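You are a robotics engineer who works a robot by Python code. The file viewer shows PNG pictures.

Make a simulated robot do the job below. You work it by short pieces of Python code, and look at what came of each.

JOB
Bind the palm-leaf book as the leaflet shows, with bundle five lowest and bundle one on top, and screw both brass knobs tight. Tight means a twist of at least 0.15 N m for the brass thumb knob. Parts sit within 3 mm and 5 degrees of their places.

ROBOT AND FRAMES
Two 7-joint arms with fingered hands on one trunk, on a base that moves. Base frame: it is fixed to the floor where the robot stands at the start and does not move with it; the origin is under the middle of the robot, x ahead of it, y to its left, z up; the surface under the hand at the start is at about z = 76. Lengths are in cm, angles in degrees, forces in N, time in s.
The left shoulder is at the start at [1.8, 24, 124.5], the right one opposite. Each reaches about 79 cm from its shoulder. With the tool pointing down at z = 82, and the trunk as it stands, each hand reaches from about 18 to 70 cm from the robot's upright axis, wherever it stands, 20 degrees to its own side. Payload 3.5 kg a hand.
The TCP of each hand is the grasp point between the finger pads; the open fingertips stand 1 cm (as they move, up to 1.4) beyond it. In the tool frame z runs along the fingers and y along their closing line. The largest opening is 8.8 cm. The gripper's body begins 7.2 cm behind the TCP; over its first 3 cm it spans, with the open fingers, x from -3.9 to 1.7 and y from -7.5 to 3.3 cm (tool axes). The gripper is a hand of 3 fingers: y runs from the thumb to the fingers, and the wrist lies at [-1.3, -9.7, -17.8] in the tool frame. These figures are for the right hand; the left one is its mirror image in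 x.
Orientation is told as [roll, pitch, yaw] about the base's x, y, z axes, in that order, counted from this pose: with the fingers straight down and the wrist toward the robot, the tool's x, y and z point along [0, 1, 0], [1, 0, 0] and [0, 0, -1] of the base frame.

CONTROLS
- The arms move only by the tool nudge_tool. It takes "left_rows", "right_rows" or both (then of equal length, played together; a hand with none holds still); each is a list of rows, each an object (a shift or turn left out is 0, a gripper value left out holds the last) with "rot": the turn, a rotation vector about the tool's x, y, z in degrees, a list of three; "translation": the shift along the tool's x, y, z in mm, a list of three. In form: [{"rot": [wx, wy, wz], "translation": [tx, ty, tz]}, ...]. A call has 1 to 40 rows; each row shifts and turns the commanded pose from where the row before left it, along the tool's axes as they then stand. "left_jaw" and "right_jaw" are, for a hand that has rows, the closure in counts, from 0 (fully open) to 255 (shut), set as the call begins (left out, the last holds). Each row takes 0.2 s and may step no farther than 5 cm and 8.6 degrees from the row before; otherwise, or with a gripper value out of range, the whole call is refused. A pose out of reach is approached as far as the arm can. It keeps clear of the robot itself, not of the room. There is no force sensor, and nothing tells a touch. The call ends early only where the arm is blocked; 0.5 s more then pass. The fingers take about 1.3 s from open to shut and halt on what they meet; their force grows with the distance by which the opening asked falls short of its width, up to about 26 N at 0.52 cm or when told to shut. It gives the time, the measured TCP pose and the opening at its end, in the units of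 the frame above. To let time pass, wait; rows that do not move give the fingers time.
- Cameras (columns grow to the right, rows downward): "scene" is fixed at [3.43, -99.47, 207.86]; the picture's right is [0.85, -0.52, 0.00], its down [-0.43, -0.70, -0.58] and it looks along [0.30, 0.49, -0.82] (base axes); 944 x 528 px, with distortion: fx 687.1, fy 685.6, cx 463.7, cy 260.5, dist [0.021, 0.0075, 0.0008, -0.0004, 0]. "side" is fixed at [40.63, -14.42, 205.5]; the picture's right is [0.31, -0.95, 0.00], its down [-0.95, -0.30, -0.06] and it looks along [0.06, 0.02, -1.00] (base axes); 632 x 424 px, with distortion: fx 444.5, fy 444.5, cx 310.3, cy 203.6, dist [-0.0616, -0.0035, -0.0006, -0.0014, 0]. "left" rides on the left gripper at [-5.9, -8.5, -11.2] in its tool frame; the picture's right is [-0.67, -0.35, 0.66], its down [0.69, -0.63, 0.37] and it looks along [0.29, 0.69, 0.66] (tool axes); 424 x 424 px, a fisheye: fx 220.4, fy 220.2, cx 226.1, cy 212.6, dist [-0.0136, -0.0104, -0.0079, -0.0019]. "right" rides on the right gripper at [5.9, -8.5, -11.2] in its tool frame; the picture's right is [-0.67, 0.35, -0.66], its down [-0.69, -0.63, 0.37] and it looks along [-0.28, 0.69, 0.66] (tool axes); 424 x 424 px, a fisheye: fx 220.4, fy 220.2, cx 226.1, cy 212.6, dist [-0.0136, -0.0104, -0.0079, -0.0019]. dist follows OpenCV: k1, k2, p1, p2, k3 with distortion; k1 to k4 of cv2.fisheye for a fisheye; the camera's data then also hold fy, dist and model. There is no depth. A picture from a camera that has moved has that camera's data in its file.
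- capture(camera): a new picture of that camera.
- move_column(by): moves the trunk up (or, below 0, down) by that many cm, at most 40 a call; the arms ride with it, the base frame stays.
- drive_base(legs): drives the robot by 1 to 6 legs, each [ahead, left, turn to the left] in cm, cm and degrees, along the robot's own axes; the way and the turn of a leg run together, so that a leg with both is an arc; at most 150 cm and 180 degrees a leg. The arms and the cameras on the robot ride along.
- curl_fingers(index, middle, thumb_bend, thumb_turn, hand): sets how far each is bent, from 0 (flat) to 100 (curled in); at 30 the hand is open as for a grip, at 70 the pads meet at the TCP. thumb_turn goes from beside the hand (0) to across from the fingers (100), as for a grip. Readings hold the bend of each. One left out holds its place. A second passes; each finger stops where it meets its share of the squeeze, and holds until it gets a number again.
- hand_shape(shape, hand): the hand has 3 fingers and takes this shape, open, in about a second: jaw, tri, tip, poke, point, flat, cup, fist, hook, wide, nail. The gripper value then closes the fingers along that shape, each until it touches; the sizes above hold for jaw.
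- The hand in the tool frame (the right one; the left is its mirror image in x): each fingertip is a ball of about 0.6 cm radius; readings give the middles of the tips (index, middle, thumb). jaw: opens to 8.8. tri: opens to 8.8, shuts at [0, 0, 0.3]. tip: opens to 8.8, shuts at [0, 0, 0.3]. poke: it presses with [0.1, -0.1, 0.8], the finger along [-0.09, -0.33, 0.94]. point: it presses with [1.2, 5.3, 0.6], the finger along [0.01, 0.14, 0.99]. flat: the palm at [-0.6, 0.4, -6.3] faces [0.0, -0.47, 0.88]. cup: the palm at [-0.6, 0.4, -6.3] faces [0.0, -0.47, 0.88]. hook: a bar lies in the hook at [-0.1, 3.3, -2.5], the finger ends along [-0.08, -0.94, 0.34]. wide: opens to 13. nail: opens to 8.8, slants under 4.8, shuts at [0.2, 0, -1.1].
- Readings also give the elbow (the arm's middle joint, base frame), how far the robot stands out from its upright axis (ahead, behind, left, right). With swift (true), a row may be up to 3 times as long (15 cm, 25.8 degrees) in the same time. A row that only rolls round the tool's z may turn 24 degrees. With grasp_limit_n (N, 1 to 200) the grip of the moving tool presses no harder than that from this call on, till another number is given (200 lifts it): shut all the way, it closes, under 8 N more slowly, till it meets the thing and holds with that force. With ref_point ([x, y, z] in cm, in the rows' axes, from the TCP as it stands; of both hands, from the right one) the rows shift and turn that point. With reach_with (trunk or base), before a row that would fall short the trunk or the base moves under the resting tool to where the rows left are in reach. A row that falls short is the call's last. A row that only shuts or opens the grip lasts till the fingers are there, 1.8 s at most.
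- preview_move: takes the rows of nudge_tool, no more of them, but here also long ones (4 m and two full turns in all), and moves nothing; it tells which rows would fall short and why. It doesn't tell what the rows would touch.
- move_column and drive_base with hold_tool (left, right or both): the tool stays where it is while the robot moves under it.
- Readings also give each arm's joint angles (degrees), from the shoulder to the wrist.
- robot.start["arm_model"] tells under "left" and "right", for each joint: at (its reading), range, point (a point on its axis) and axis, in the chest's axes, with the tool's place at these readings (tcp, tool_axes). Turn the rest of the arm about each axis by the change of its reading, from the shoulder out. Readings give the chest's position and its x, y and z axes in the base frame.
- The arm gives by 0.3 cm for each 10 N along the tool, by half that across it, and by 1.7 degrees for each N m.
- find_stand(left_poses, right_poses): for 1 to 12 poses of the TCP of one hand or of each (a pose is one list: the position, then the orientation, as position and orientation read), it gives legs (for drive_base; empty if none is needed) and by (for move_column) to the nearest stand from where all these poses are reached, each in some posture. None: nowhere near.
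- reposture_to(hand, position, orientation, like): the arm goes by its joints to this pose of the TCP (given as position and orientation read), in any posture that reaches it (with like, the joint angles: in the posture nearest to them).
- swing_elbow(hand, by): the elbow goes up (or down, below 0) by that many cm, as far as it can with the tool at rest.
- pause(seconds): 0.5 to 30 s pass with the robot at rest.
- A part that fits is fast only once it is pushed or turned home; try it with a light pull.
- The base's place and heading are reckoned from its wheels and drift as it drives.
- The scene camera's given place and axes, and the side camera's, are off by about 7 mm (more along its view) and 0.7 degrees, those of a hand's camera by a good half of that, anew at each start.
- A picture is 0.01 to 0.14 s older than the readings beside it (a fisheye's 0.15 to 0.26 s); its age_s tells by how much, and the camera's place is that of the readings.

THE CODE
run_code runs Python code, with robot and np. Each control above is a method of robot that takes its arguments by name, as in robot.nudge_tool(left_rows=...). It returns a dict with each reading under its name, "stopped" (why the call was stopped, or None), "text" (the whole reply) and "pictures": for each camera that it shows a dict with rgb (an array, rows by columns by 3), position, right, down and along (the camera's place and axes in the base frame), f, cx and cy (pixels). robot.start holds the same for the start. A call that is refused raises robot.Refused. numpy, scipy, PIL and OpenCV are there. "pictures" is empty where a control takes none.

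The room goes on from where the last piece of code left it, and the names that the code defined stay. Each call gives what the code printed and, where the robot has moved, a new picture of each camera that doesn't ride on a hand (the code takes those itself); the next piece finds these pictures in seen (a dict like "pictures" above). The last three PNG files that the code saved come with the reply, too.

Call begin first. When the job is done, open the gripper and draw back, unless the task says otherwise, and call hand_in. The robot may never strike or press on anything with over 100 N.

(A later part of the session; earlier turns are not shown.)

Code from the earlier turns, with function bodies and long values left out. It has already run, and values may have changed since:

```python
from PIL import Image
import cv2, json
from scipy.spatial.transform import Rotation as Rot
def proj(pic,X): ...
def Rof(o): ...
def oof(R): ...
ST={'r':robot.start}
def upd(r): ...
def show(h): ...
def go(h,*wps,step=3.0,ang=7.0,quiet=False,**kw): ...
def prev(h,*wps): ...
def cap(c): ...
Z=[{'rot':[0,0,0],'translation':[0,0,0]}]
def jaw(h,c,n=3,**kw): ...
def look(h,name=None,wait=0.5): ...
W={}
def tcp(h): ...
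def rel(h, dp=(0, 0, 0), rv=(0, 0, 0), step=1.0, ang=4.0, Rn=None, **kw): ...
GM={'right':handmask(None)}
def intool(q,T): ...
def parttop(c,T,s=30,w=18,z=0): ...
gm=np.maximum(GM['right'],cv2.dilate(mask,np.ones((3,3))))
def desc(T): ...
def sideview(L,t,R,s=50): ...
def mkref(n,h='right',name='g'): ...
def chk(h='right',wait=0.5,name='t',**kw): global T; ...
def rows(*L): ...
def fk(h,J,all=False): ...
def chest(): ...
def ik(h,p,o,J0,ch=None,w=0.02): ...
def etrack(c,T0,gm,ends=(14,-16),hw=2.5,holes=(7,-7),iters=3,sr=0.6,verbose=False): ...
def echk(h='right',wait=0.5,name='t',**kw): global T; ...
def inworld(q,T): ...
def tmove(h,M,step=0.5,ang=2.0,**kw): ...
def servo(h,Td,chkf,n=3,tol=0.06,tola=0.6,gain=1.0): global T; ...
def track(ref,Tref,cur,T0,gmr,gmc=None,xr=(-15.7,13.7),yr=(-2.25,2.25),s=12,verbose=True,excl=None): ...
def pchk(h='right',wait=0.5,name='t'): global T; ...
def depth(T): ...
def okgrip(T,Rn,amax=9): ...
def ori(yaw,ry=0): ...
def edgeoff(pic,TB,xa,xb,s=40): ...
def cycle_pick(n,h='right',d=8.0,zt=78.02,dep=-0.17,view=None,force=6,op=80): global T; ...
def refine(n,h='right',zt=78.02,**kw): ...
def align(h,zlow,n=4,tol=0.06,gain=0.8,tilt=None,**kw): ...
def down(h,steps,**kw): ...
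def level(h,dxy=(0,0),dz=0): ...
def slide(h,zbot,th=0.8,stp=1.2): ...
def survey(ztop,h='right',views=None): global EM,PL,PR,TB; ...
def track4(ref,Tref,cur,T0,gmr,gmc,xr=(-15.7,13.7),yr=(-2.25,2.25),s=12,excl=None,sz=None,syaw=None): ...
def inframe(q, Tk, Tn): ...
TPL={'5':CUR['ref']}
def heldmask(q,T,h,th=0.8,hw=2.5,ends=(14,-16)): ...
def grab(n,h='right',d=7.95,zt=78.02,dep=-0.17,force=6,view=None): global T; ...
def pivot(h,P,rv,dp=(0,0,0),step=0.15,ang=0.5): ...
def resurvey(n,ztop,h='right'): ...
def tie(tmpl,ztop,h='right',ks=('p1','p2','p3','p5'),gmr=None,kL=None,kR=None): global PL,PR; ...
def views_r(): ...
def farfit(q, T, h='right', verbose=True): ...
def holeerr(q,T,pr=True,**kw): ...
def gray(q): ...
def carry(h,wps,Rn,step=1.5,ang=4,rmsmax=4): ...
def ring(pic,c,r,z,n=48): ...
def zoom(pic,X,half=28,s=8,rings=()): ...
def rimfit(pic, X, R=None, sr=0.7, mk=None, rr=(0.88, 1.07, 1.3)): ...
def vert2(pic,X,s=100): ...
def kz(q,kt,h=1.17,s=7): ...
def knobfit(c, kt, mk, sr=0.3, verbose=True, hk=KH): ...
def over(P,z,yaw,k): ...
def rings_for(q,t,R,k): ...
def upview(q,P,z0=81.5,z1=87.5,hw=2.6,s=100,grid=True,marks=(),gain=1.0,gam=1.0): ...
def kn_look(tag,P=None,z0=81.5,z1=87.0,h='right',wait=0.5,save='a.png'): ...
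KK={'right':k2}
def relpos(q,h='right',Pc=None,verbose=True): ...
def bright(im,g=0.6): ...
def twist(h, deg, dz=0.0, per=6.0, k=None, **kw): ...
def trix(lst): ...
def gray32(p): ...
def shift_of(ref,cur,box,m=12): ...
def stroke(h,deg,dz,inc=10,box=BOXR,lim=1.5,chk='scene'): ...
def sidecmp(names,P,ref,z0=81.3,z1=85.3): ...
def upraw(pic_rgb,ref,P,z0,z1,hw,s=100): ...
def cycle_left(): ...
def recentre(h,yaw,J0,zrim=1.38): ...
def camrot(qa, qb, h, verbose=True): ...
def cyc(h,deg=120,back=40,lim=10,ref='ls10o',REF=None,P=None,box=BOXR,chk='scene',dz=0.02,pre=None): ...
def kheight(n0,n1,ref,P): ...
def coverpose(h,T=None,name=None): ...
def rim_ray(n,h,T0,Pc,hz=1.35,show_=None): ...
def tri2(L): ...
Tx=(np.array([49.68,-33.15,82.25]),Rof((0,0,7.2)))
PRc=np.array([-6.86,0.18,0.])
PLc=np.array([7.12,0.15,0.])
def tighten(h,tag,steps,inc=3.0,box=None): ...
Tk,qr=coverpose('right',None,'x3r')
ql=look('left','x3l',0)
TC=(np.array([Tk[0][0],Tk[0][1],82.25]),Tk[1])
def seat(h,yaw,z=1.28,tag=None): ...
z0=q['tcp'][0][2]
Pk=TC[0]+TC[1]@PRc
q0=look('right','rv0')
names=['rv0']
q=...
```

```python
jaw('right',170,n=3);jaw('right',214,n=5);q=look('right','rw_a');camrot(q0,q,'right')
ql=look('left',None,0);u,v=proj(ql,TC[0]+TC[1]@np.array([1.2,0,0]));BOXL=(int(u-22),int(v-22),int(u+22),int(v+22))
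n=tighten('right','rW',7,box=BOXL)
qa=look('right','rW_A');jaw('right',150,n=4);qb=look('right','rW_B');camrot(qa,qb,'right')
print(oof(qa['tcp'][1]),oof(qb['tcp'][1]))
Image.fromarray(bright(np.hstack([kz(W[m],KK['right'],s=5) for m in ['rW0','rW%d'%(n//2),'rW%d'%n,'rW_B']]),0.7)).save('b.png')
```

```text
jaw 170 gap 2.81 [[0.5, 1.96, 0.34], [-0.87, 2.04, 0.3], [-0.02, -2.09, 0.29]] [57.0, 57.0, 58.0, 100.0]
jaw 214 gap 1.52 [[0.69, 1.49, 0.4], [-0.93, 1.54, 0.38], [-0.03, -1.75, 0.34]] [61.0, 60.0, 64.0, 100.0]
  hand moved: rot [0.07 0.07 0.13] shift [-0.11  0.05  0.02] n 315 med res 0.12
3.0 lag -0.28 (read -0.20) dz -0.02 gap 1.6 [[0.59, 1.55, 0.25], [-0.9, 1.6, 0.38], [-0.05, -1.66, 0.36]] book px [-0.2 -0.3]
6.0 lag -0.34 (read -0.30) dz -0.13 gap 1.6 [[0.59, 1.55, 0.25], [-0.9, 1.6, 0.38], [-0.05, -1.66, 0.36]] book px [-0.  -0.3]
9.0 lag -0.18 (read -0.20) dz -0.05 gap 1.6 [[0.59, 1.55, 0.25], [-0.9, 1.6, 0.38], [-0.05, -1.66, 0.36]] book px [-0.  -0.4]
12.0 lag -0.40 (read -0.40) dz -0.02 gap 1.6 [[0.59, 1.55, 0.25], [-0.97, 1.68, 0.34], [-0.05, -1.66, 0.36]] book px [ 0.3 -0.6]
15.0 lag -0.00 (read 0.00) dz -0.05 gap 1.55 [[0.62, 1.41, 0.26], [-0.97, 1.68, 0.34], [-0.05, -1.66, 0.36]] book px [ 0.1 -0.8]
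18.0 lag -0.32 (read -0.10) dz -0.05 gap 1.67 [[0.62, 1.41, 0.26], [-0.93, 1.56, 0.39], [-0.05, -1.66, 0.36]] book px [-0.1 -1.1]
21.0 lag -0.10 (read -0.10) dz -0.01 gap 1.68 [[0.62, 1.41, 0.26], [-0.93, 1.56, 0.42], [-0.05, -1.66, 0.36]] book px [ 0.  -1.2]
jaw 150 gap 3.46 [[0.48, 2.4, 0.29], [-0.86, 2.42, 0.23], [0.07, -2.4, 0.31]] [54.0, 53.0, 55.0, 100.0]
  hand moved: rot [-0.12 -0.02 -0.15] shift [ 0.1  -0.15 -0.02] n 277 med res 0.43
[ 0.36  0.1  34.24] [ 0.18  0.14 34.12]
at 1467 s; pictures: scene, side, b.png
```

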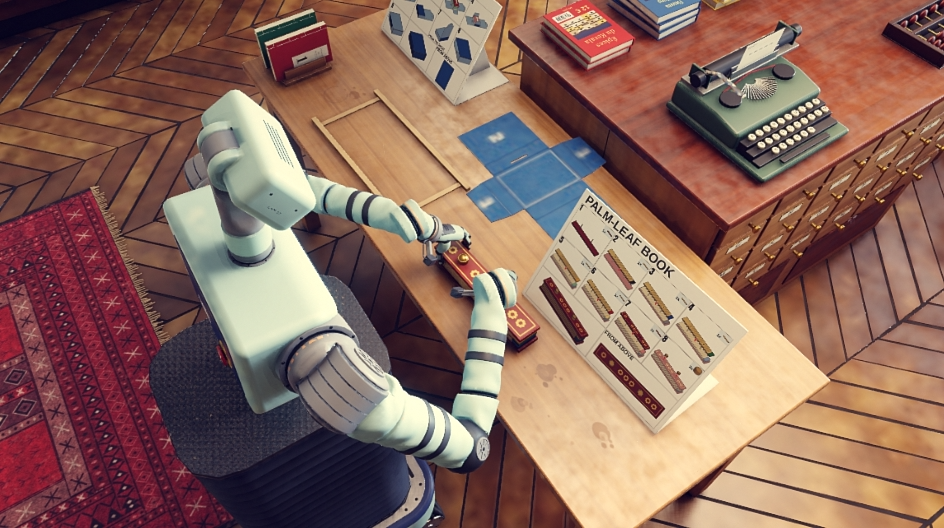

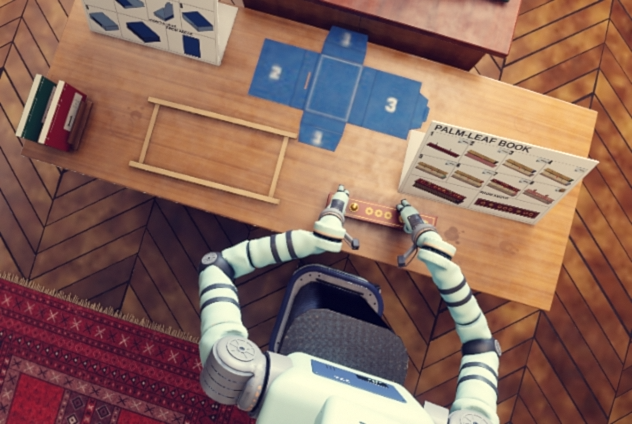

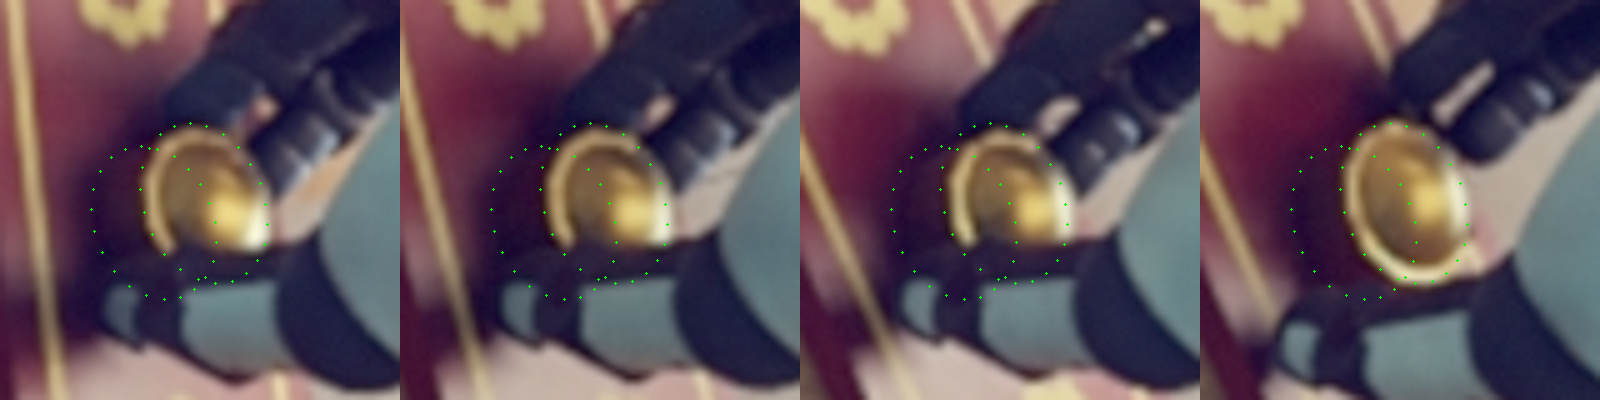

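```python
def kphase(n,h,Pc,T=None,hz=1.26,S=None):
    q=W[n];Tk,dx,err=track4(*TPL['c'],q,TC if T is None else T,gm,GM[h])
    X,sc=rimfit(q,Tk[0]+Tk[1]@Pc+[0,0,hz],sr=0.35)
    a=np.radians(np.arange(0,360,1.5));r=np.arange(0.95,1.45,0.01);A,Rr_=np.meshgrid(a,r)
    Pw=X+np.stack([Rr_*np.cos(A),Rr_*np.sin(A),0*A],-1);uv=proj(q,Pw.reshape(-1,3)).reshape(A.shape+(2,)).astype(np.float32)
    rgb=np.asarray(q['rgb']).astype(np.float32);I=cv2.remap(rgb[...,1],uv[...,0],uv[...,1],cv2.INTER_CUBIC)
    g=-np.gradient(I,axis=0);g=np.clip(g,0,None)**2*((r>1.08)&(r<1.36))[:,None]
    w=np.sqrt(g.sum(0));re=(g*Rr_).sum(0)/(g.sum(0)+1e-6)
    w=np.clip(w/np.percentile(w,80),0,1)**2
    from scipy.ndimage import uniform_filter1d as uf
    res=re-uf(re*w,20,mode='wrap')/(uf(w,20,mode='wrap')+1e-6)
    res=np.clip(res,-.05,.05);c=(w*res*np.exp(12j*a)).sum()/w.sum()*2
    ph=np.degrees(np.angle(c))/12;yaw=oof(Tk[1])[2]
    print('%-7s corner %5.1f deg (to the cover) amp %.3f  rms %.3f fit %.2f  hand yaw %.0f'%(n,(ph-yaw)%30,abs(c),np.sqrt((w*res**2).sum()/w.sum()),sc,oof(q['tcp'][1])[2]))
    return (ph-yaw)%30
Told=(np.array([51.0,-32.1,82.25]),Rof((0,0,-0.8)));Pold=np.array([-7.0,0.05,0])
for n in ('rs0','rs1','rs2','rs3','rs4','rs5','rs6','rs7','rs8','rs8B','rs9B','rs9'): kphase(n,'right',Pold,Told,hz=1.4)
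kphase('x2r','right',PRc,Tx)
T3=(np.array([50.65,-32.34,82.25]),Rof((0,0,2.4)))
for n in ('rt0','rt1'): kphase(n,'right',PRc,T3)
for n in ('x3r','ru0','rv0','rW0','rW3','rW7','rW_B'): kphase(n,'right',PRc)
```

```text
rs0     corner  21.1 deg (to the cover) amp 0.011  rms 0.013 fit 0.36  hand yaw 65
rs1     corner  28.7 deg (to the cover) amp 0.010  rms 0.012 fit 0.29  hand yaw 65
rs2     corner   1.2 deg (to the cover) amp 0.008  rms 0.011 fit 0.19  hand yaw 65
rs3     corner   6.5 deg (to the cover) amp 0.018  rms 0.016 fit 0.27  hand yaw 65
rs4     corner  14.4 deg (to the cover) amp 0.015  rms 0.015 fit 0.29  hand yaw 65
rs5     corner  22.6 deg (to the cover) amp 0.007  rms 0.010 fit 0.35  hand yaw 65
rs6     corner  26.5 deg (to the cover) amp 0.012  rms 0.013 fit 0.39  hand yaw 65
rs7     corner   7.4 deg (to the cover) amp 0.017  rms 0.017 fit 0.37  hand yaw 65
rs8     corner  11.5 deg (to the cover) amp 0.017  rms 0.017 fit 0.39  hand yaw 65
rs8B    corner  13.3 deg (to the cover) amp 0.008  rms 0.012 fit 0.45  hand yaw 20
rs9B    corner  10.2 deg (to the cover) amp 0.009  rms 0.011 fit 0.63  hand yaw 20
rs9     corner  12.0 deg (to the cover) amp 0.013  rms 0.014 fit 0.40  hand yaw 65
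x2r     corner   4.6 deg (to the cover) amp 0.010  rms 0.012 fit 0.59  hand yaw 65
rt0     corner   1.5 deg (to the cover) amp 0.014  rms 0.013 fit 0.38  hand yaw 90
rt1     corner   3.8 deg (to the cover) amp 0.014  rms 0.017 fit 0.24  hand yaw 90
x3r     corner   5.0 deg (to the cover) amp 0.011  rms 0.012 fit 0.43  hand yaw 81
ru0     corner   3.4 deg (to the cover) amp 0.014  rms 0.015 fit 0.43  hand yaw 55
rv0     corner   3.2 deg (to the cover) amp 0.011  rms 0.015 fit 0.38  hand yaw 55
rW0     corner  11.5 deg (to the cover) amp 0.011  rms 0.014 fit 0.13  hand yaw 55
rW3     corner   2.8 deg (to the cover) amp 0.008  rms 0.012 fit 0.14  hand yaw 46
rW7     corner  18.7 deg (to the cover) amp 0.009  rms 0.012 fit 0.15  hand yaw 34
rW_B    corner  15.0 deg (to the cover) amp 0.009  rms 0.011 fit 0.52  hand yaw 34
at 1467 s; pictures: none, as the robot has not moved
```

```python
def phase_hand(q,h):
    # angle of the knob's corners in the base frame, from the knob as it lies in the hand
    t,R=q['tcp'];X,sc=rimfit(q,t+R@KK[h],sr=0.35,mk=None)
    a=np.radians(np.arange(0,360,1.5));r=np.arange(0.95,1.45,0.01);A,Rr_=np.meshgrid(a,r)
    Pw=X+np.stack([Rr_*np.cos(A),Rr_*np.sin(A),0*A],-1);uv=proj(q,Pw.reshape(-1,3)).reshape(A.shape+(2,)).astype(np.float32)
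    I=cv2.remap(np.asarray(q['rgb']).astype(np.float32)[...,1],uv[...,0],uv[...,1],cv2.INTER_CUBIC)
    g=-np.gradient(I,axis=0);g=np.clip(g,0,None)**2*((r>1.08)&(r<1.36))[:,None]
    w=np.sqrt(g.sum(0));re=(g*Rr_).sum(0)/(g.sum(0)+1e-6);w=np.clip(w/np.percentile(w,80),0,1)**2
    from scipy.ndimage import uniform_filter1d as uf
    res=np.clip(re-uf(re*w,20,mode='wrap')/(uf(w,20,mode='wrap')+1e-6),-.05,.05);c=(w*res*np.exp(12j*a)).sum()/w.sum()*2
    ph=np.degrees(np.angle(c))/12
    return ph%30,(ph-oof(R)[2])%30,abs(c),R.T@(X-t)
def stroke2(h,tag,steps,inc,cnt,box,dzmax=0.25,pxmax=4):
    o='left' if h=='right' else 'right';N=lambda **k:upd(robot.nudge_tool(**k))
    qs=look(h,tag+'_S');p0=phase_hand(qs,h);print('open: corner %.1f amp %.3f knob in tool'%(p0[0],p0[2]),p0[3].round(2))
    zs=qs['tcp'][0][2];y0=oof(qs['tcp'][1])[2];ref=gray32(cap(o))
    N(**{h+'_rows':Z*2,h+'_jaw':170},grasp_limit_n=200);N(**{h+'_rows':Z*4,h+'_jaw':cnt})
    for i in range(steps+1):
        if i: r=twist(h,inc,0,per=3.5)
        q=look(h,tag+'_%d'%i);t,R=q['tcp'];s,mx=shift_of(ref,gray32(cap(o)),box);p=phase_hand(q,h)
        print('%3d lag %5.2f dz %5.2f | corner %4.1f in hand %4.1f amp %.3f k'%(i*inc,oof(R)[2]-y0+i*inc,t[2]-zs,p[0],p[1],p[2]),p[3][:2].round(2),'gap',ST['r'][h+'_finger_gap'],'book',s.round(1))
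        if t[2]-zs>dzmax or np.linalg.norm(s)>pxmax or ST['r']['stopped']: print('stop');break
    W[tag+'_A']=q
    N(**{h+'_rows':Z*4,h+'_jaw':150});qb=look(h,tag+'_B');x=camrot(q,qb,h);p=phase_hand(qb,h)
    print('open: corner %.1f amp %.3f  change %.1f (mod 30; free would be %.1f)'%(p[0],p[2],(p[0]-p0[0])%30,(-i*inc)%30))
    return i*inc
def trim(h):
    q=look(h);p=phase_hand(q,h);d,Tk=relpos(q,h,PLc if h=='left' else PRc,verbose=False)
    P=Tk[0]+Tk[1]@(PLc if h=='left' else PRc);X,sc=rimfit(q,P+[0,0,1.26],sr=0.4);t,R=q['tcp'];e=R.T@(X-t)-KK[h]
    print('trim',e.round(2),'%.2f'%sc,'d',d.round(2))
    if sc<0.15: e=-R.T@(d-[0,0,1.26])
    if np.linalg.norm(e)>0.07: rel(h,R@e,step=0.1,Rn=R)
twist('right',-86,0,per=7);trim('right')
d=stroke2('right','r20',10,8,212,BOXL)
Image.fromarray(bright(np.hstack([kz(W[m],KK['right'],s=5) for m in ['r20_S','r20_0','r20_A','r20_B']]),0.7)).save('b.png')
```

```text
trim [-0.12 -0.16 -0.05] -0.12 d [-0.14  0.01  1.21]
open: corner 14.6 amp 0.003 knob in tool [-0.2  -0.01 -0.1 ]
  0 lag -0.04 dz  0.01 | corner  6.7 in hand  6.8 amp 0.006 k [-0.19 -0.03] gap 1.7 book [-0. -0.]
  8 lag  0.38 dz  0.08 | corner 26.1 in hand  3.8 amp 0.010 k [-0.15 -0.05] gap 1.72 book [ 0. -0.]
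 16 lag  0.54 dz -0.00 | corner  5.5 in hand 21.1 amp 0.008 k [-0.11  0.01] gap 1.66 book [0.9 0.3]
 24 lag  0.35 dz  0.05 | corner 27.6 in hand 21.4 amp 0.008 k [ 0.01 -0.06] gap 1.61 book [1.  0.4]
 32 lag  0.33 dz  0.12 | corner 18.2 in hand 20.0 amp 0.012 k [ 0.05 -0.08] gap 1.61 book [0.7 0.5]
 40 lag  0.28 dz  0.04 | corner 12.2 in hand 22.0 amp 0.009 k [ 0.03 -0.1 ] gap 1.52 book [0.7 0.6]
 48 lag  0.12 dz  0.12 | corner  5.0 in hand 23.0 amp 0.010 k [ 0.02 -0.19] gap 1.51 book [0.8 0.7]
 56 lag  0.13 dz  0.06 | corner 25.7 in hand 21.7 amp 0.008 k [ 0.08 -0.13] gap 1.7 book [0.8 0.8]
 64 lag  0.37 dz  0.05 | corner 18.6 in hand 22.4 amp 0.008 k [ 0.1  -0.17] gap 1.52 book [0.9 0.9]
 72 lag  0.09 dz  0.10 | corner  9.2 in hand 21.3 amp 0.001 k [ 0.23 -0.17] gap 1.58 book [1.1 1.6]
 80 lag  0.17 dz  0.07 | corner  5.6 in hand 25.6 amp 0.018 k [0.   0.12] gap 1.38 book [1.7 2.1]
  hand moved: rot [ 0.12  0.07 -0.02] shift [-0.03  0.19 -0.  ] n 282 med res 0.34
open: corner 21.9 amp 0.006  change 7.3 (mod 30; free would be 10.0)
at 1494 s; pictures: scene, side, b.png
```

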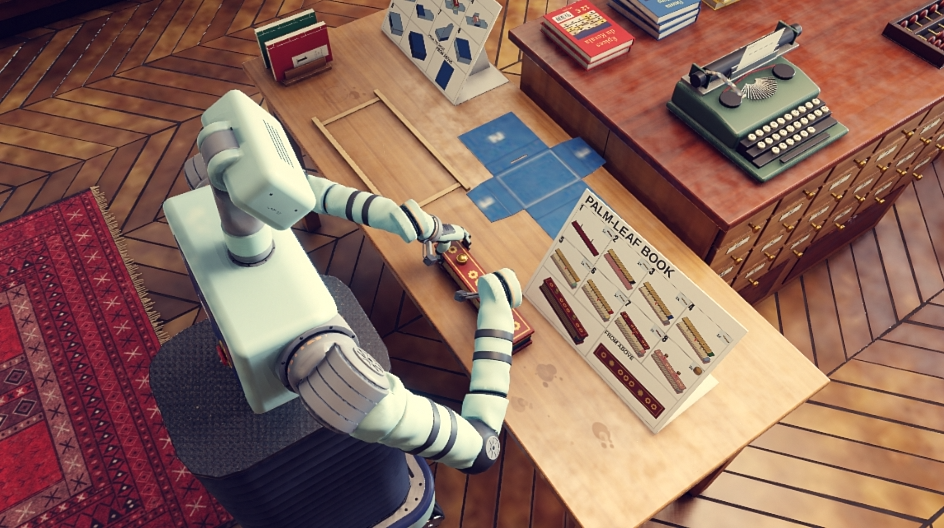

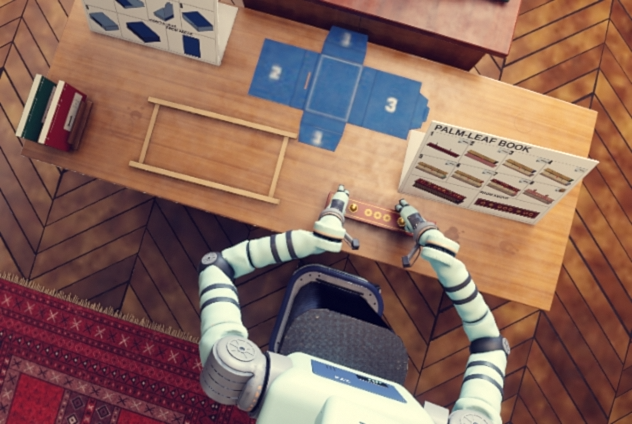

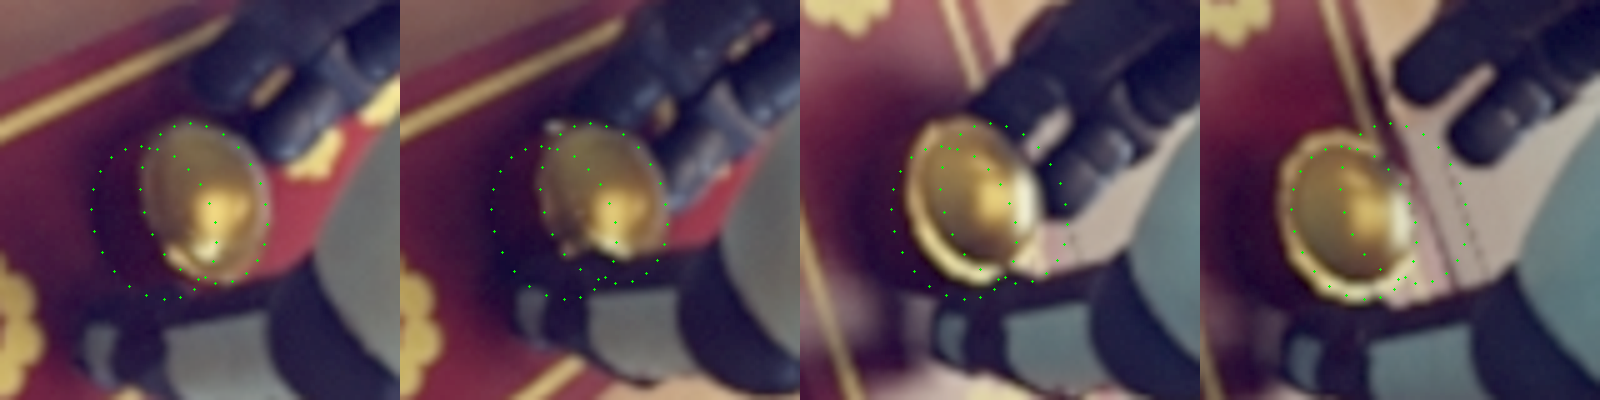

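```python
def findcover(q,h,T,span=(-0.6,0,0.6),yaws=(-2,0,2)):
    best=None;y0=oof(T[1])[2]
    for dxx in span:
        for yw in yaws:
            Tk,dx,err=track4(*TPL['c'],q,(T[0]+[dxx,0,0],Rof((0,0,y0+yw))),gm,GM[h])
            if best is None or err<best[0]: best=(err,Tk)
    return best[1],best[0]
PLo=np.array([6.95,0.03,0])
Ts={'a':(np.array([50.45,-31.95,82.2]),Rof((0,0,2.0))),'b':(np.array([50.75,-31.95,82.2]),Rof((0,0,0.6))),'c':(np.array([50.85,-31.9,82.2]),Rof((0,0,0.0))),'d':(np.array([51.0,-31.8,82.2]),Rof((0,0,-1.1)))}
for n,k,hz in [('ls2','a',1.6),('ls3','a',1.55),('ls4','a',1.5),('ls5','a',1.5),('ls6','a',1.45),('ls7','a',1.45),('ls8','a',1.4),('ls9','b',1.4),('ls10','b',1.35),('ls11','b',1.3),('ls12','c',1.3),('ls13','c',1.3),('ls14','c',1.3),('ls15','d',1.3),('la0','d',1.3)]:
    kphase(n,'left',PLo,Ts[k],hz=hz)
kphase('x2l','left',PLc,Tx);kphase('an0','left',PLc,Tx)
q=look('right','x4r');Tk,err=findcover(q,'right',TC);print(Tk[0],oof(Tk[1]),err)
ql=look('left','x4l',0)
kphase('x4r','right',PRc,Tk);kphase('x4l','left',PLc,Tk)
Image.fromarray(np.hstack([np.asarray(Image.fromarray(p['rgb']).resize((700,700),Image.BICUBIC)) for p in (q,ql)])).save('a.png')
```

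```text
ls2     corner  10.0 deg (to the cover) amp 0.013  rms 0.013 fit 0.60  hand yaw -60
ls3     corner  14.8 deg (to the cover) amp 0.008  rms 0.011 fit 0.67  hand yaw -60
ls4     corner  20.7 deg (to the cover) amp 0.011  rms 0.011 fit 0.61  hand yaw -60
ls5     corner   0.8 deg (to the cover) amp 0.008  rms 0.010 fit 0.63  hand yaw -60
ls6     corner   7.7 deg (to the cover) amp 0.010  rms 0.011 fit 0.66  hand yaw -61
ls7     corner   9.7 deg (to the cover) amp 0.010  rms 0.010 fit 0.67  hand yaw -60
ls8     corner  18.2 deg (to the cover) amp 0.013  rms 0.012 fit 0.69  hand yaw -60
ls9     corner   0.6 deg (to the cover) amp 0.013  rms 0.013 fit 0.71  hand yaw -60
ls10    corner  24.7 deg (to the cover) amp 0.012  rms 0.013 fit 0.68  hand yaw -60
ls11    corner  25.3 deg (to the cover) amp 0.015  rms 0.013 fit 0.66  hand yaw -60
ls12    corner   6.4 deg (to the cover) amp 0.009  rms 0.011 fit 0.66  hand yaw -60
ls13    corner  23.9 deg (to the cover) amp 0.015  rms 0.014 fit 0.66  hand yaw -60
ls14    corner  20.9 deg (to the cover) amp 0.012  rms 0.013 fit 0.65  hand yaw -60
ls15    corner  14.1 deg (to the cover) amp 0.008  rms 0.011 fit 0.69  hand yaw -60
la0     corner  14.1 deg (to the cover) amp 0.011  rms 0.011 fit 0.60  hand yaw -65
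x2l     corner  20.7 deg (to the cover) amp 0.013  rms 0.012 fit 0.60  hand yaw -65
an0     corner  21.5 deg (to the cover) amp 0.010  rms 0.012 fit 0.72  hand yaw 7
[ 50.41 -31.67  82.21] [0.   0.   1.15] 0.7839544415473938
x4r     corner  13.3 deg (to the cover) amp 0.013  rms 0.014 fit 0.49  hand yaw 40
x4l     corner  23.1 deg (to the cover) amp 0.014  rms 0.012 fit 0.52  hand yaw 1
at 1495 s; pictures: scene, side, a.png
```

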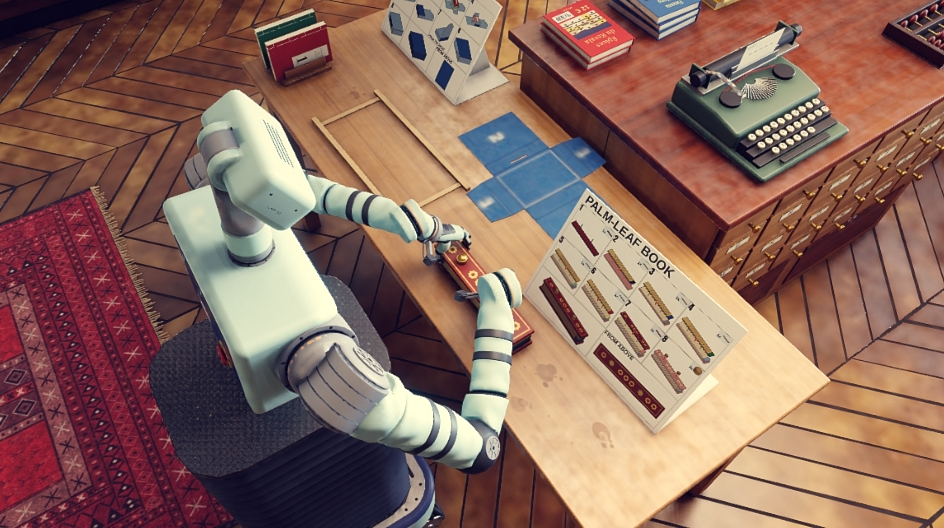

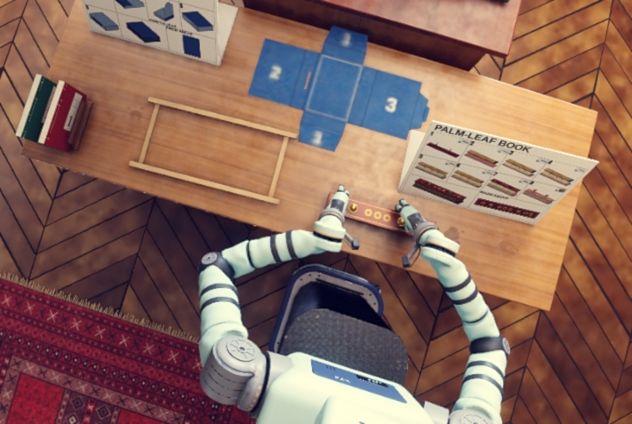

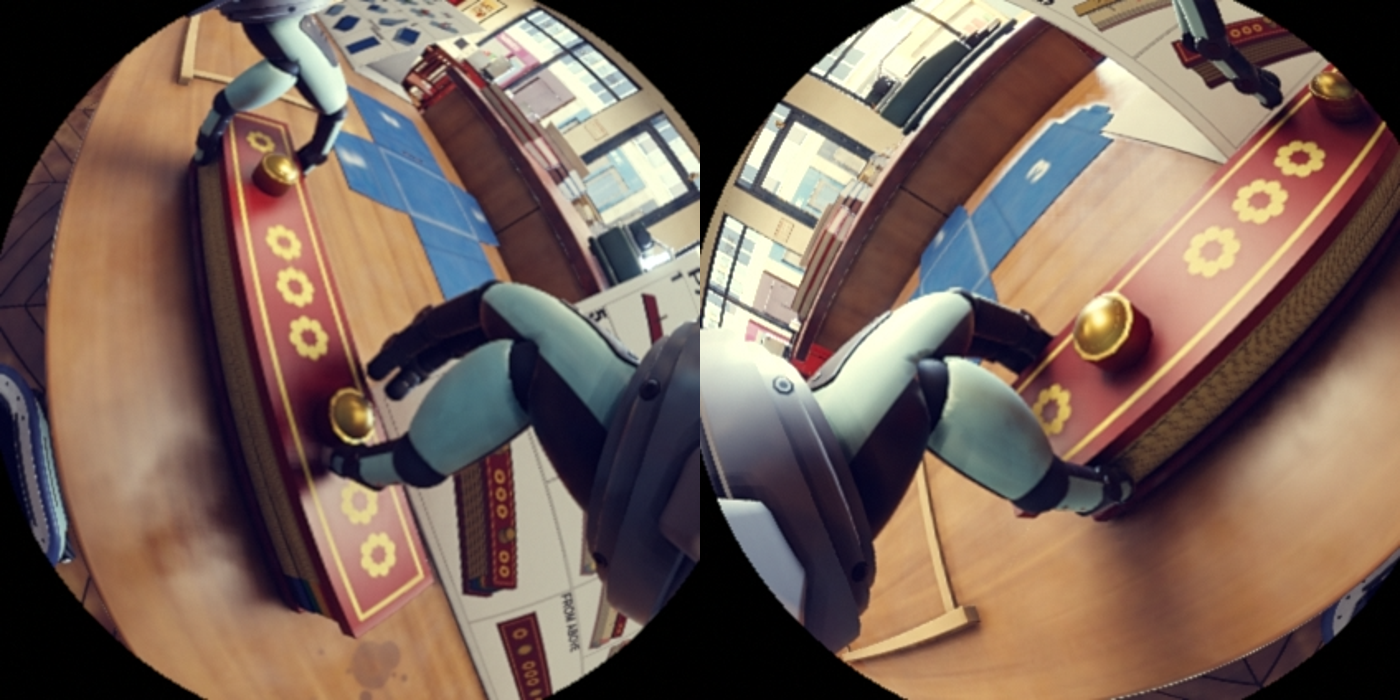

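```python
TC=(np.array([Tk[0][0],Tk[0][1],82.25]),Tk[1])
rel('right',(0,0,3.5),step=1.0,Rn=Rof((0,0,40)))
go('right',((50.8,-42.5,89),(0,0,90)),step=1.5,quiet=True)
def release_anchor(h):
    t,R=tcp(h);rel(h,(0,0,0.3),step=0.15,Rn=R);jaw(h,45,n=5);rel(h,(0,0,7.0),step=1.2,Rn=R)
def anchor(h,xc,cnt=135,press=0.35):
    global TC
    o='left' if h=='right' else 'right';yaw=oof(TC[1])[2];G=TC[0]+TC[1]@np.array([xc,0,0])
    go(h,((G[0],G[1],87.2),(0,0,yaw)),step=1.5,quiet=True)
    q=look(h);Tk,dx,err=track4(*TPL['c'],q,TC,gm,GM[h]);t,R=q['tcp'];k=Tk[1].T@(t-Tk[0]);print('tcp in cover frame',k.round(2),dx.round(2),'%.2f'%err)
    Rg=Rof((0,0,oof(Tk[1])[2]))
    rel(h,Tk[1]@(np.array([xc,0.15,2.0])-k),np.degrees(Rot.from_matrix(Rg@R.T).as_rotvec()),step=1.0,Rn=R)
    jaw(h,85,n=3,grasp_limit_n=200);jaw(h,cnt,n=5)
    rel(h,(0,0,-press),step=0.1,Rn=Rg);show(h)
release_anchor('left')
q=look('right');Tk,err=findcover(q,'right',TC,span=(0,),yaws=(0,));TC=(np.array([Tk[0][0],Tk[0][1],82.25]),Tk[1]);print(TC[0],oof(TC[1]),err)
G=TC[0]+TC[1]@np.array([1.2,0,0]);prev('left',((G[0],G[1],87.2),(0,0,1)),((G[0],G[1],80.2),(0,0,1)))
anchor('left',1.2)
Tk,qr=coverpose('right',None,'x5r');ql=look('left','x5l',0)
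Image.fromarray(np.hstack([np.asarray(Image.fromarray(p['rgb']).resize((700,700),Image.BICUBIC)) for p in (qr,ql)])).save('a.png')
```

```text
jaw 45 gap 7.34 [[-0.48, 4.21, 0.32], [0.91, 4.2, 0.34], [0.02, -4.31, 0.25]] [37.0, 37.0, 36.0, 98.0]
[ 50.43 -31.68  82.25] [0.   0.   1.06] 0.6262958645820618
every row is in reach
left fingertips at the last pose, as now bent (base frame): [[54.7, -30.9, 80.0], [54.7, -29.5, 80.0], [46.2, -30.5, 80.0]]
tcp in cover frame [ 0.97  0.29 -5.14] [-0.21  0.32 -0.16 -0.3 ] 0.54
jaw 85 gap 5.67 [[-0.48, 3.47, 0.27], [0.92, 3.54, 0.31], [-0.02, -3.64, 0.18]] [43.0, 44.0, 45.0, 99.0]
jaw 135 gap 4.45 [[-0.39, 2.84, 0.29], [0.8, 2.9, 0.29], [-0.09, -2.97, 0.3]] [49.0, 49.0, 52.0, 100.0]
left t 1513.6 [50.22, -30.35, 80.27] [0.1, -0.3, 0.8] gap 4.39 J [36.2, 18.9, -53.7, 100.2, 34.0, -102.7, 98.1] elb [27.66, -3.43, 95.59]
right cover [ 50.4  -31.48  82.26] yaw 0.89 err 1.04
at 1514 s; pictures: scene, side, a.png
```

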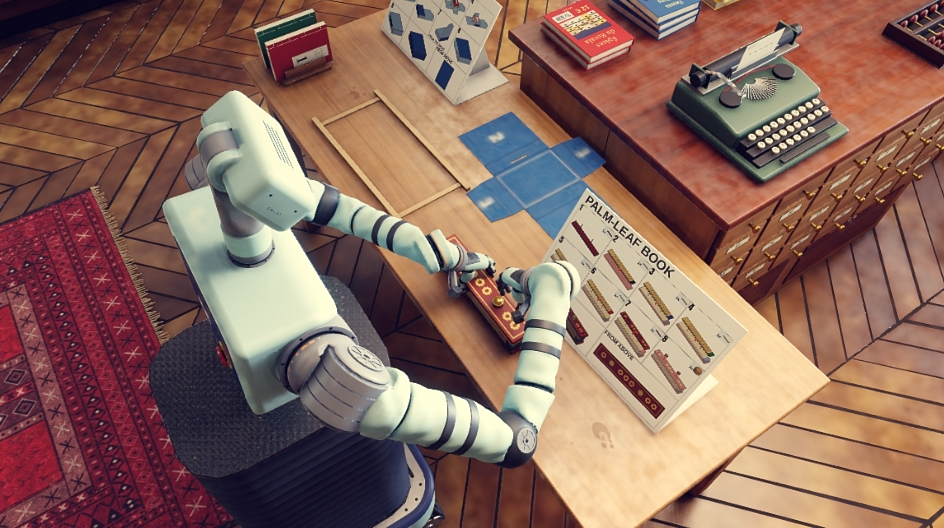

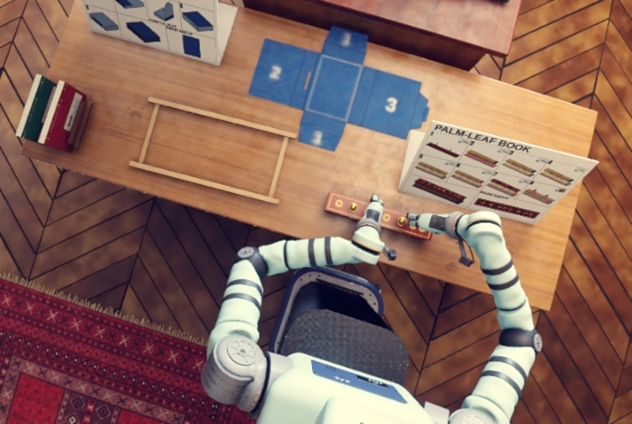

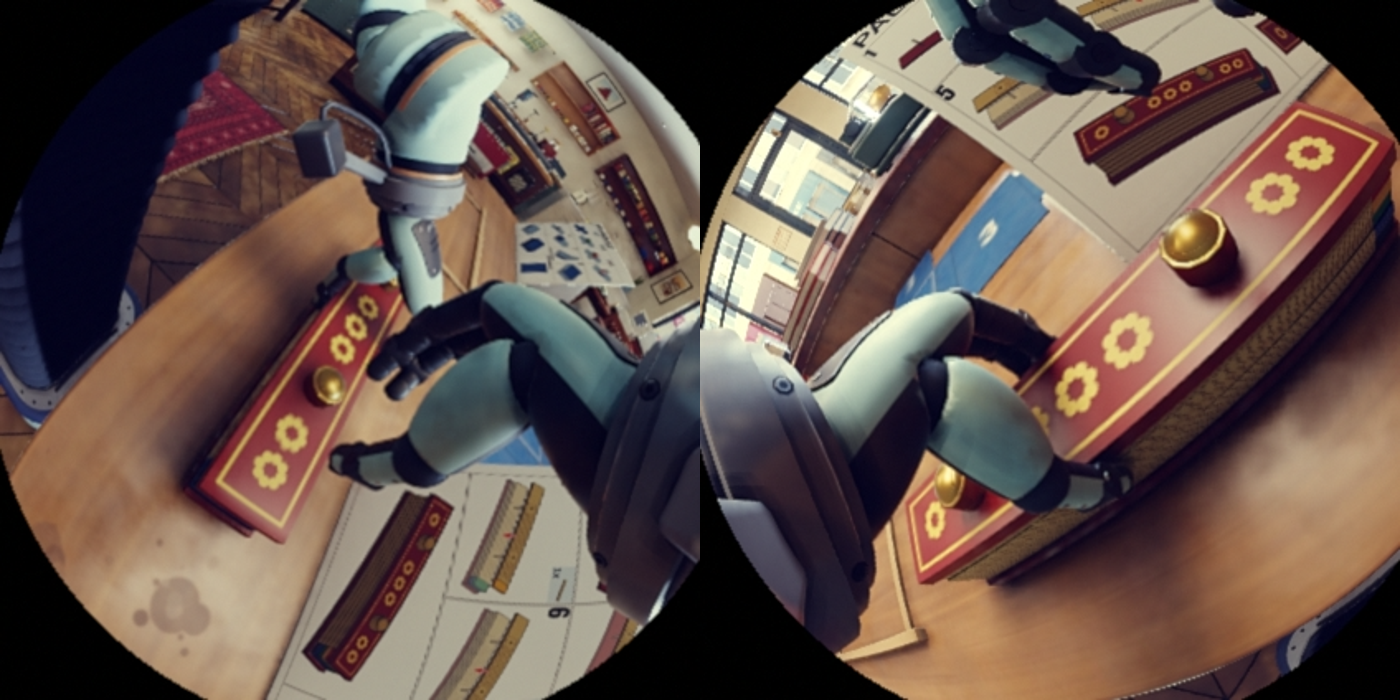

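```python
TC=(np.array([Tk[0][0],Tk[0][1],82.25]),Tk[1]);PRw=TC[0]+TC[1]@PRc
jaw('right',150)
r=prev('right',over(PRw,86.5,95,KK['right']),over(PRw,83.4,95,KK['right']),over(PRw,83.4,60,KK['right']))
def phase_at(q,X):
    a=np.radians(np.arange(0,360,1.5));r=np.arange(0.95,1.45,0.01);A,Rr_=np.meshgrid(a,r)
    Pw=X+np.stack([Rr_*np.cos(A),Rr_*np.sin(A),0*A],-1);uv=proj(q,Pw.reshape(-1,3)).reshape(A.shape+(2,)).astype(np.float32)
    I=cv2.remap(np.asarray(q['rgb']).astype(np.float32)[...,1],uv[...,0],uv[...,1],cv2.INTER_CUBIC)
    g=-np.gradient(I,axis=0);g=np.clip(g,0,None)**2*((r>1.08)&(r<1.36))[:,None]
    w=np.sqrt(g.sum(0));re=(g*Rr_).sum(0)/(g.sum(0)+1e-6);w=np.clip(w/np.percentile(w,80),0,1)**2
    from scipy.ndimage import uniform_filter1d as uf
    res=np.clip(re-uf(re*w,20,mode='wrap')/(uf(w,20,mode='wrap')+1e-6),-.05,.05);c=(w*res*np.exp(12j*a)).sum()/w.sum()*2
    return (np.degrees(np.angle(c))/12)%30,abs(c)
Tl,dx,err=track4(*TPL['c'],ql,TC,gm,GM['left']);X,sc=rimfit(ql,Tl[0]+Tl[1]@PRc+[0,0,1.26],sr=0.4);print(dx,err,Tl[1].T@(X-Tl[0]),sc,phase_at(ql,X))
Image.fromarray(np.hstack([bright(zoom(ql,X-[0,0,.5],35,8,[ring(ql,X,1.2,X[2],24),ring(ql,X,1.2,X[2]-1.26,24)]),0.6),bright(zoom(ql,X-[0,0,.5],35,8),0.5)])).save('a.png')
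```

```text
jaw 150 gap 3.62 [[0.49, 2.37, 0.33], [-0.87, 2.39, 0.22], [0.0, -2.47, 0.21]] [54.0, 54.0, 54.0, 100.0]
every row is in reach
right fingertips at the last pose, as now bent (base frame): [[51.3, -35.9, 83.0], [52.6, -36.6, 83.0], [49.3, -40.4, 83.2]]
[-0.11  0.26 -0.1  -0.18] 0.6844630837440491 [-6.85  0.03 -1.26] 0.512892 (np.float64(16.428829250470706), np.float64(0.01052253836726648))
at 1516 s; pictures: scene, side, a.png
```

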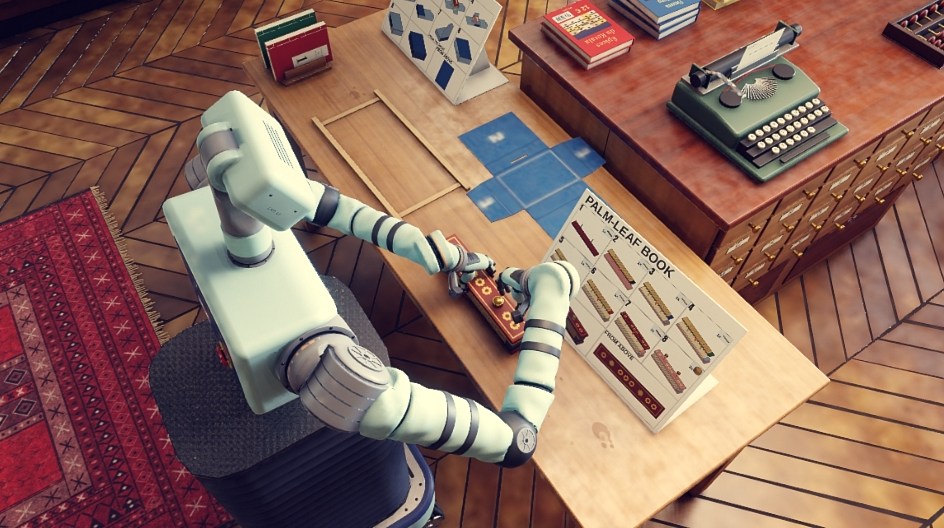

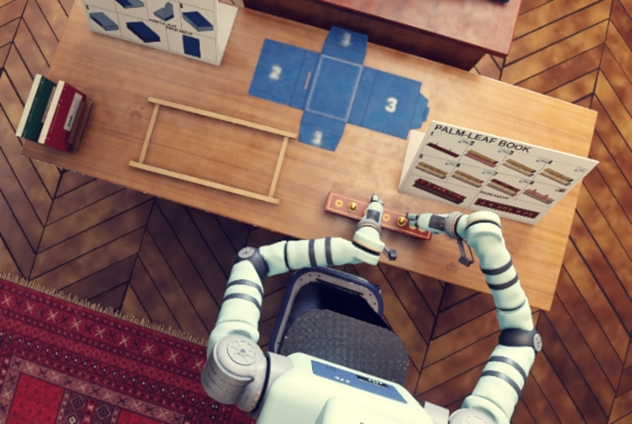

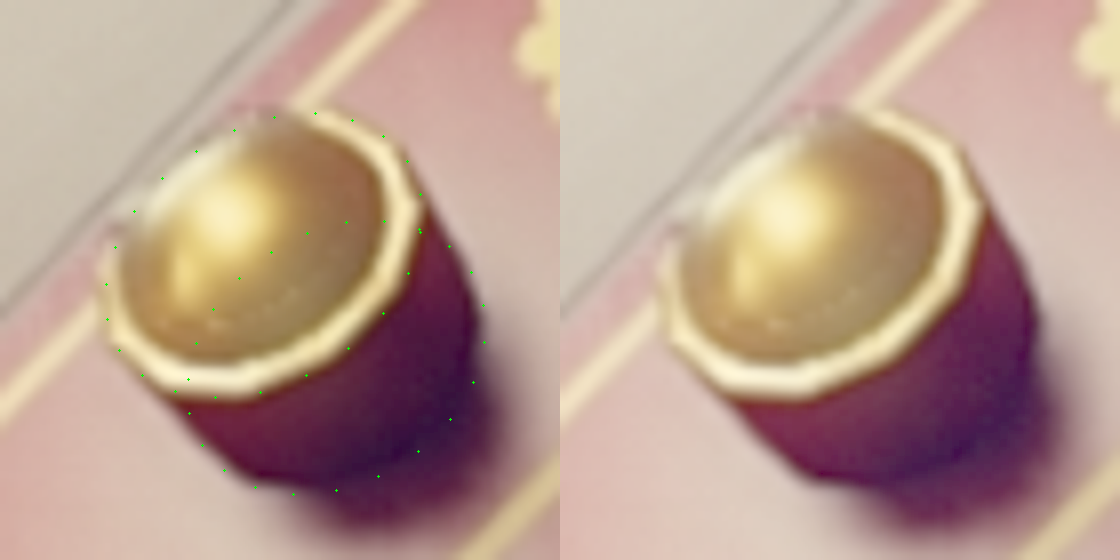

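```python
def stroke3(h,tag,steps,inc,cnt,Xs,dzmax=0.25,drift=0.45):
    o='left' if h=='right' else 'right';N=lambda **k:upd(robot.nudge_tool(**k));st={'X':np.array(Xs),'ph':None,'tot':0.}
    def side(n):
        qo=look(o,n+'o',0);X,sc=rimfit(qo,st['X'],sr=0.3);ph,amp=phase_at(qo,X)
        if sc>0.1: st['X']=X
        if st['ph'] is not None: st['tot']+=-((ph-st['ph']+18)%30-18)
        st['ph']=ph;return '| knob turned %5.1f (corner %4.1f amp %.3f fit %.2f)'%(st['tot'],ph,amp,sc)
    qs=look(h,tag+'_S');print('open',side(tag+'_S'));zs=qs['tcp'][0][2];y0=oof(qs['tcp'][1])[2]
    N(**{h+'_rows':Z*2,h+'_jaw':170},grasp_limit_n=200);N(**{h+'_rows':Z*4,h+'_jaw':cnt})
    for i in range(steps+1):
        if i: r=twist(h,inc,0,per=2)
        n=tag+'_%d'%i;q=look(h,n);t,R=q['tcp'];p=phase_hand(q,h)
        print('%3d lag %5.2f dz %5.2f k'%(i*inc,oof(R)[2]-y0+i*inc,t[2]-zs),p[3][:2].round(2),'gap',ST['r'][h+'_finger_gap'],side(n))
        if t[2]-zs>dzmax or np.linalg.norm(p[3][:2]-KK[h][:2])>drift or ST['r']['stopped']: print('stop');break
    W[tag+'_A']=q;W[tag+'_Ao']=W[n+'o']
    N(**{h+'_rows':Z*4,h+'_jaw':150});qb=look(h,tag+'_B');x=camrot(q,qb,h);print('open',side(tag+'_B'))
    ns=[tag+'_S',tag+'_0',tag+'_A',tag+'_B']
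    Image.fromarray(np.vstack([bright(np.hstack([kz(W[m],KK[h],s=5) for m in ns]),0.7),bright(np.hstack([zoom(W[m+'o'],st['X'],50,4) for m in ns]),0.7)])).save('b.png')
    return i*inc,st['X']
PRc=np.array([-6.86,0.1,0.])
q=seat('right',100,1.24,'r21')
d,XR=stroke3('right','r21',10,4,218,X)
```

```text
knob rim - post foot [-0.02 -0.13  1.3 ] cover dx [ 0.09  0.4  -0.04 -0.27] err 1.02
  rim-post [0.03 0.07 1.26] 0.17 in tool [-0.25  0.19 -0.06]
  knob rim - post foot [ 0.05 -0.05  1.27] cover dx [-0.1   0.5  -0.07 -0.19] err 0.98
  rim-post [ 0.06 -0.03  1.26] 0.23 in tool [-0.18  0.02 -0.09]
open | knob turned   0.0 (corner 16.0 amp 0.012 fit 0.55)
  0 lag -0.11 dz  1.29 k [-0.43 -0.22] gap 1.23 | knob turned   5.7 (corner 10.3 amp 0.007 fit 0.17)
stop
  hand moved: rot [-0.24  0.11 -0.06] shift [-0.23 -0.34 -1.32] n 355 med res 0.88
open | knob turned   0.3 (corner 15.7 amp 0.011 fit 0.58)
at 1531 s; pictures: scene, side, b.png
```

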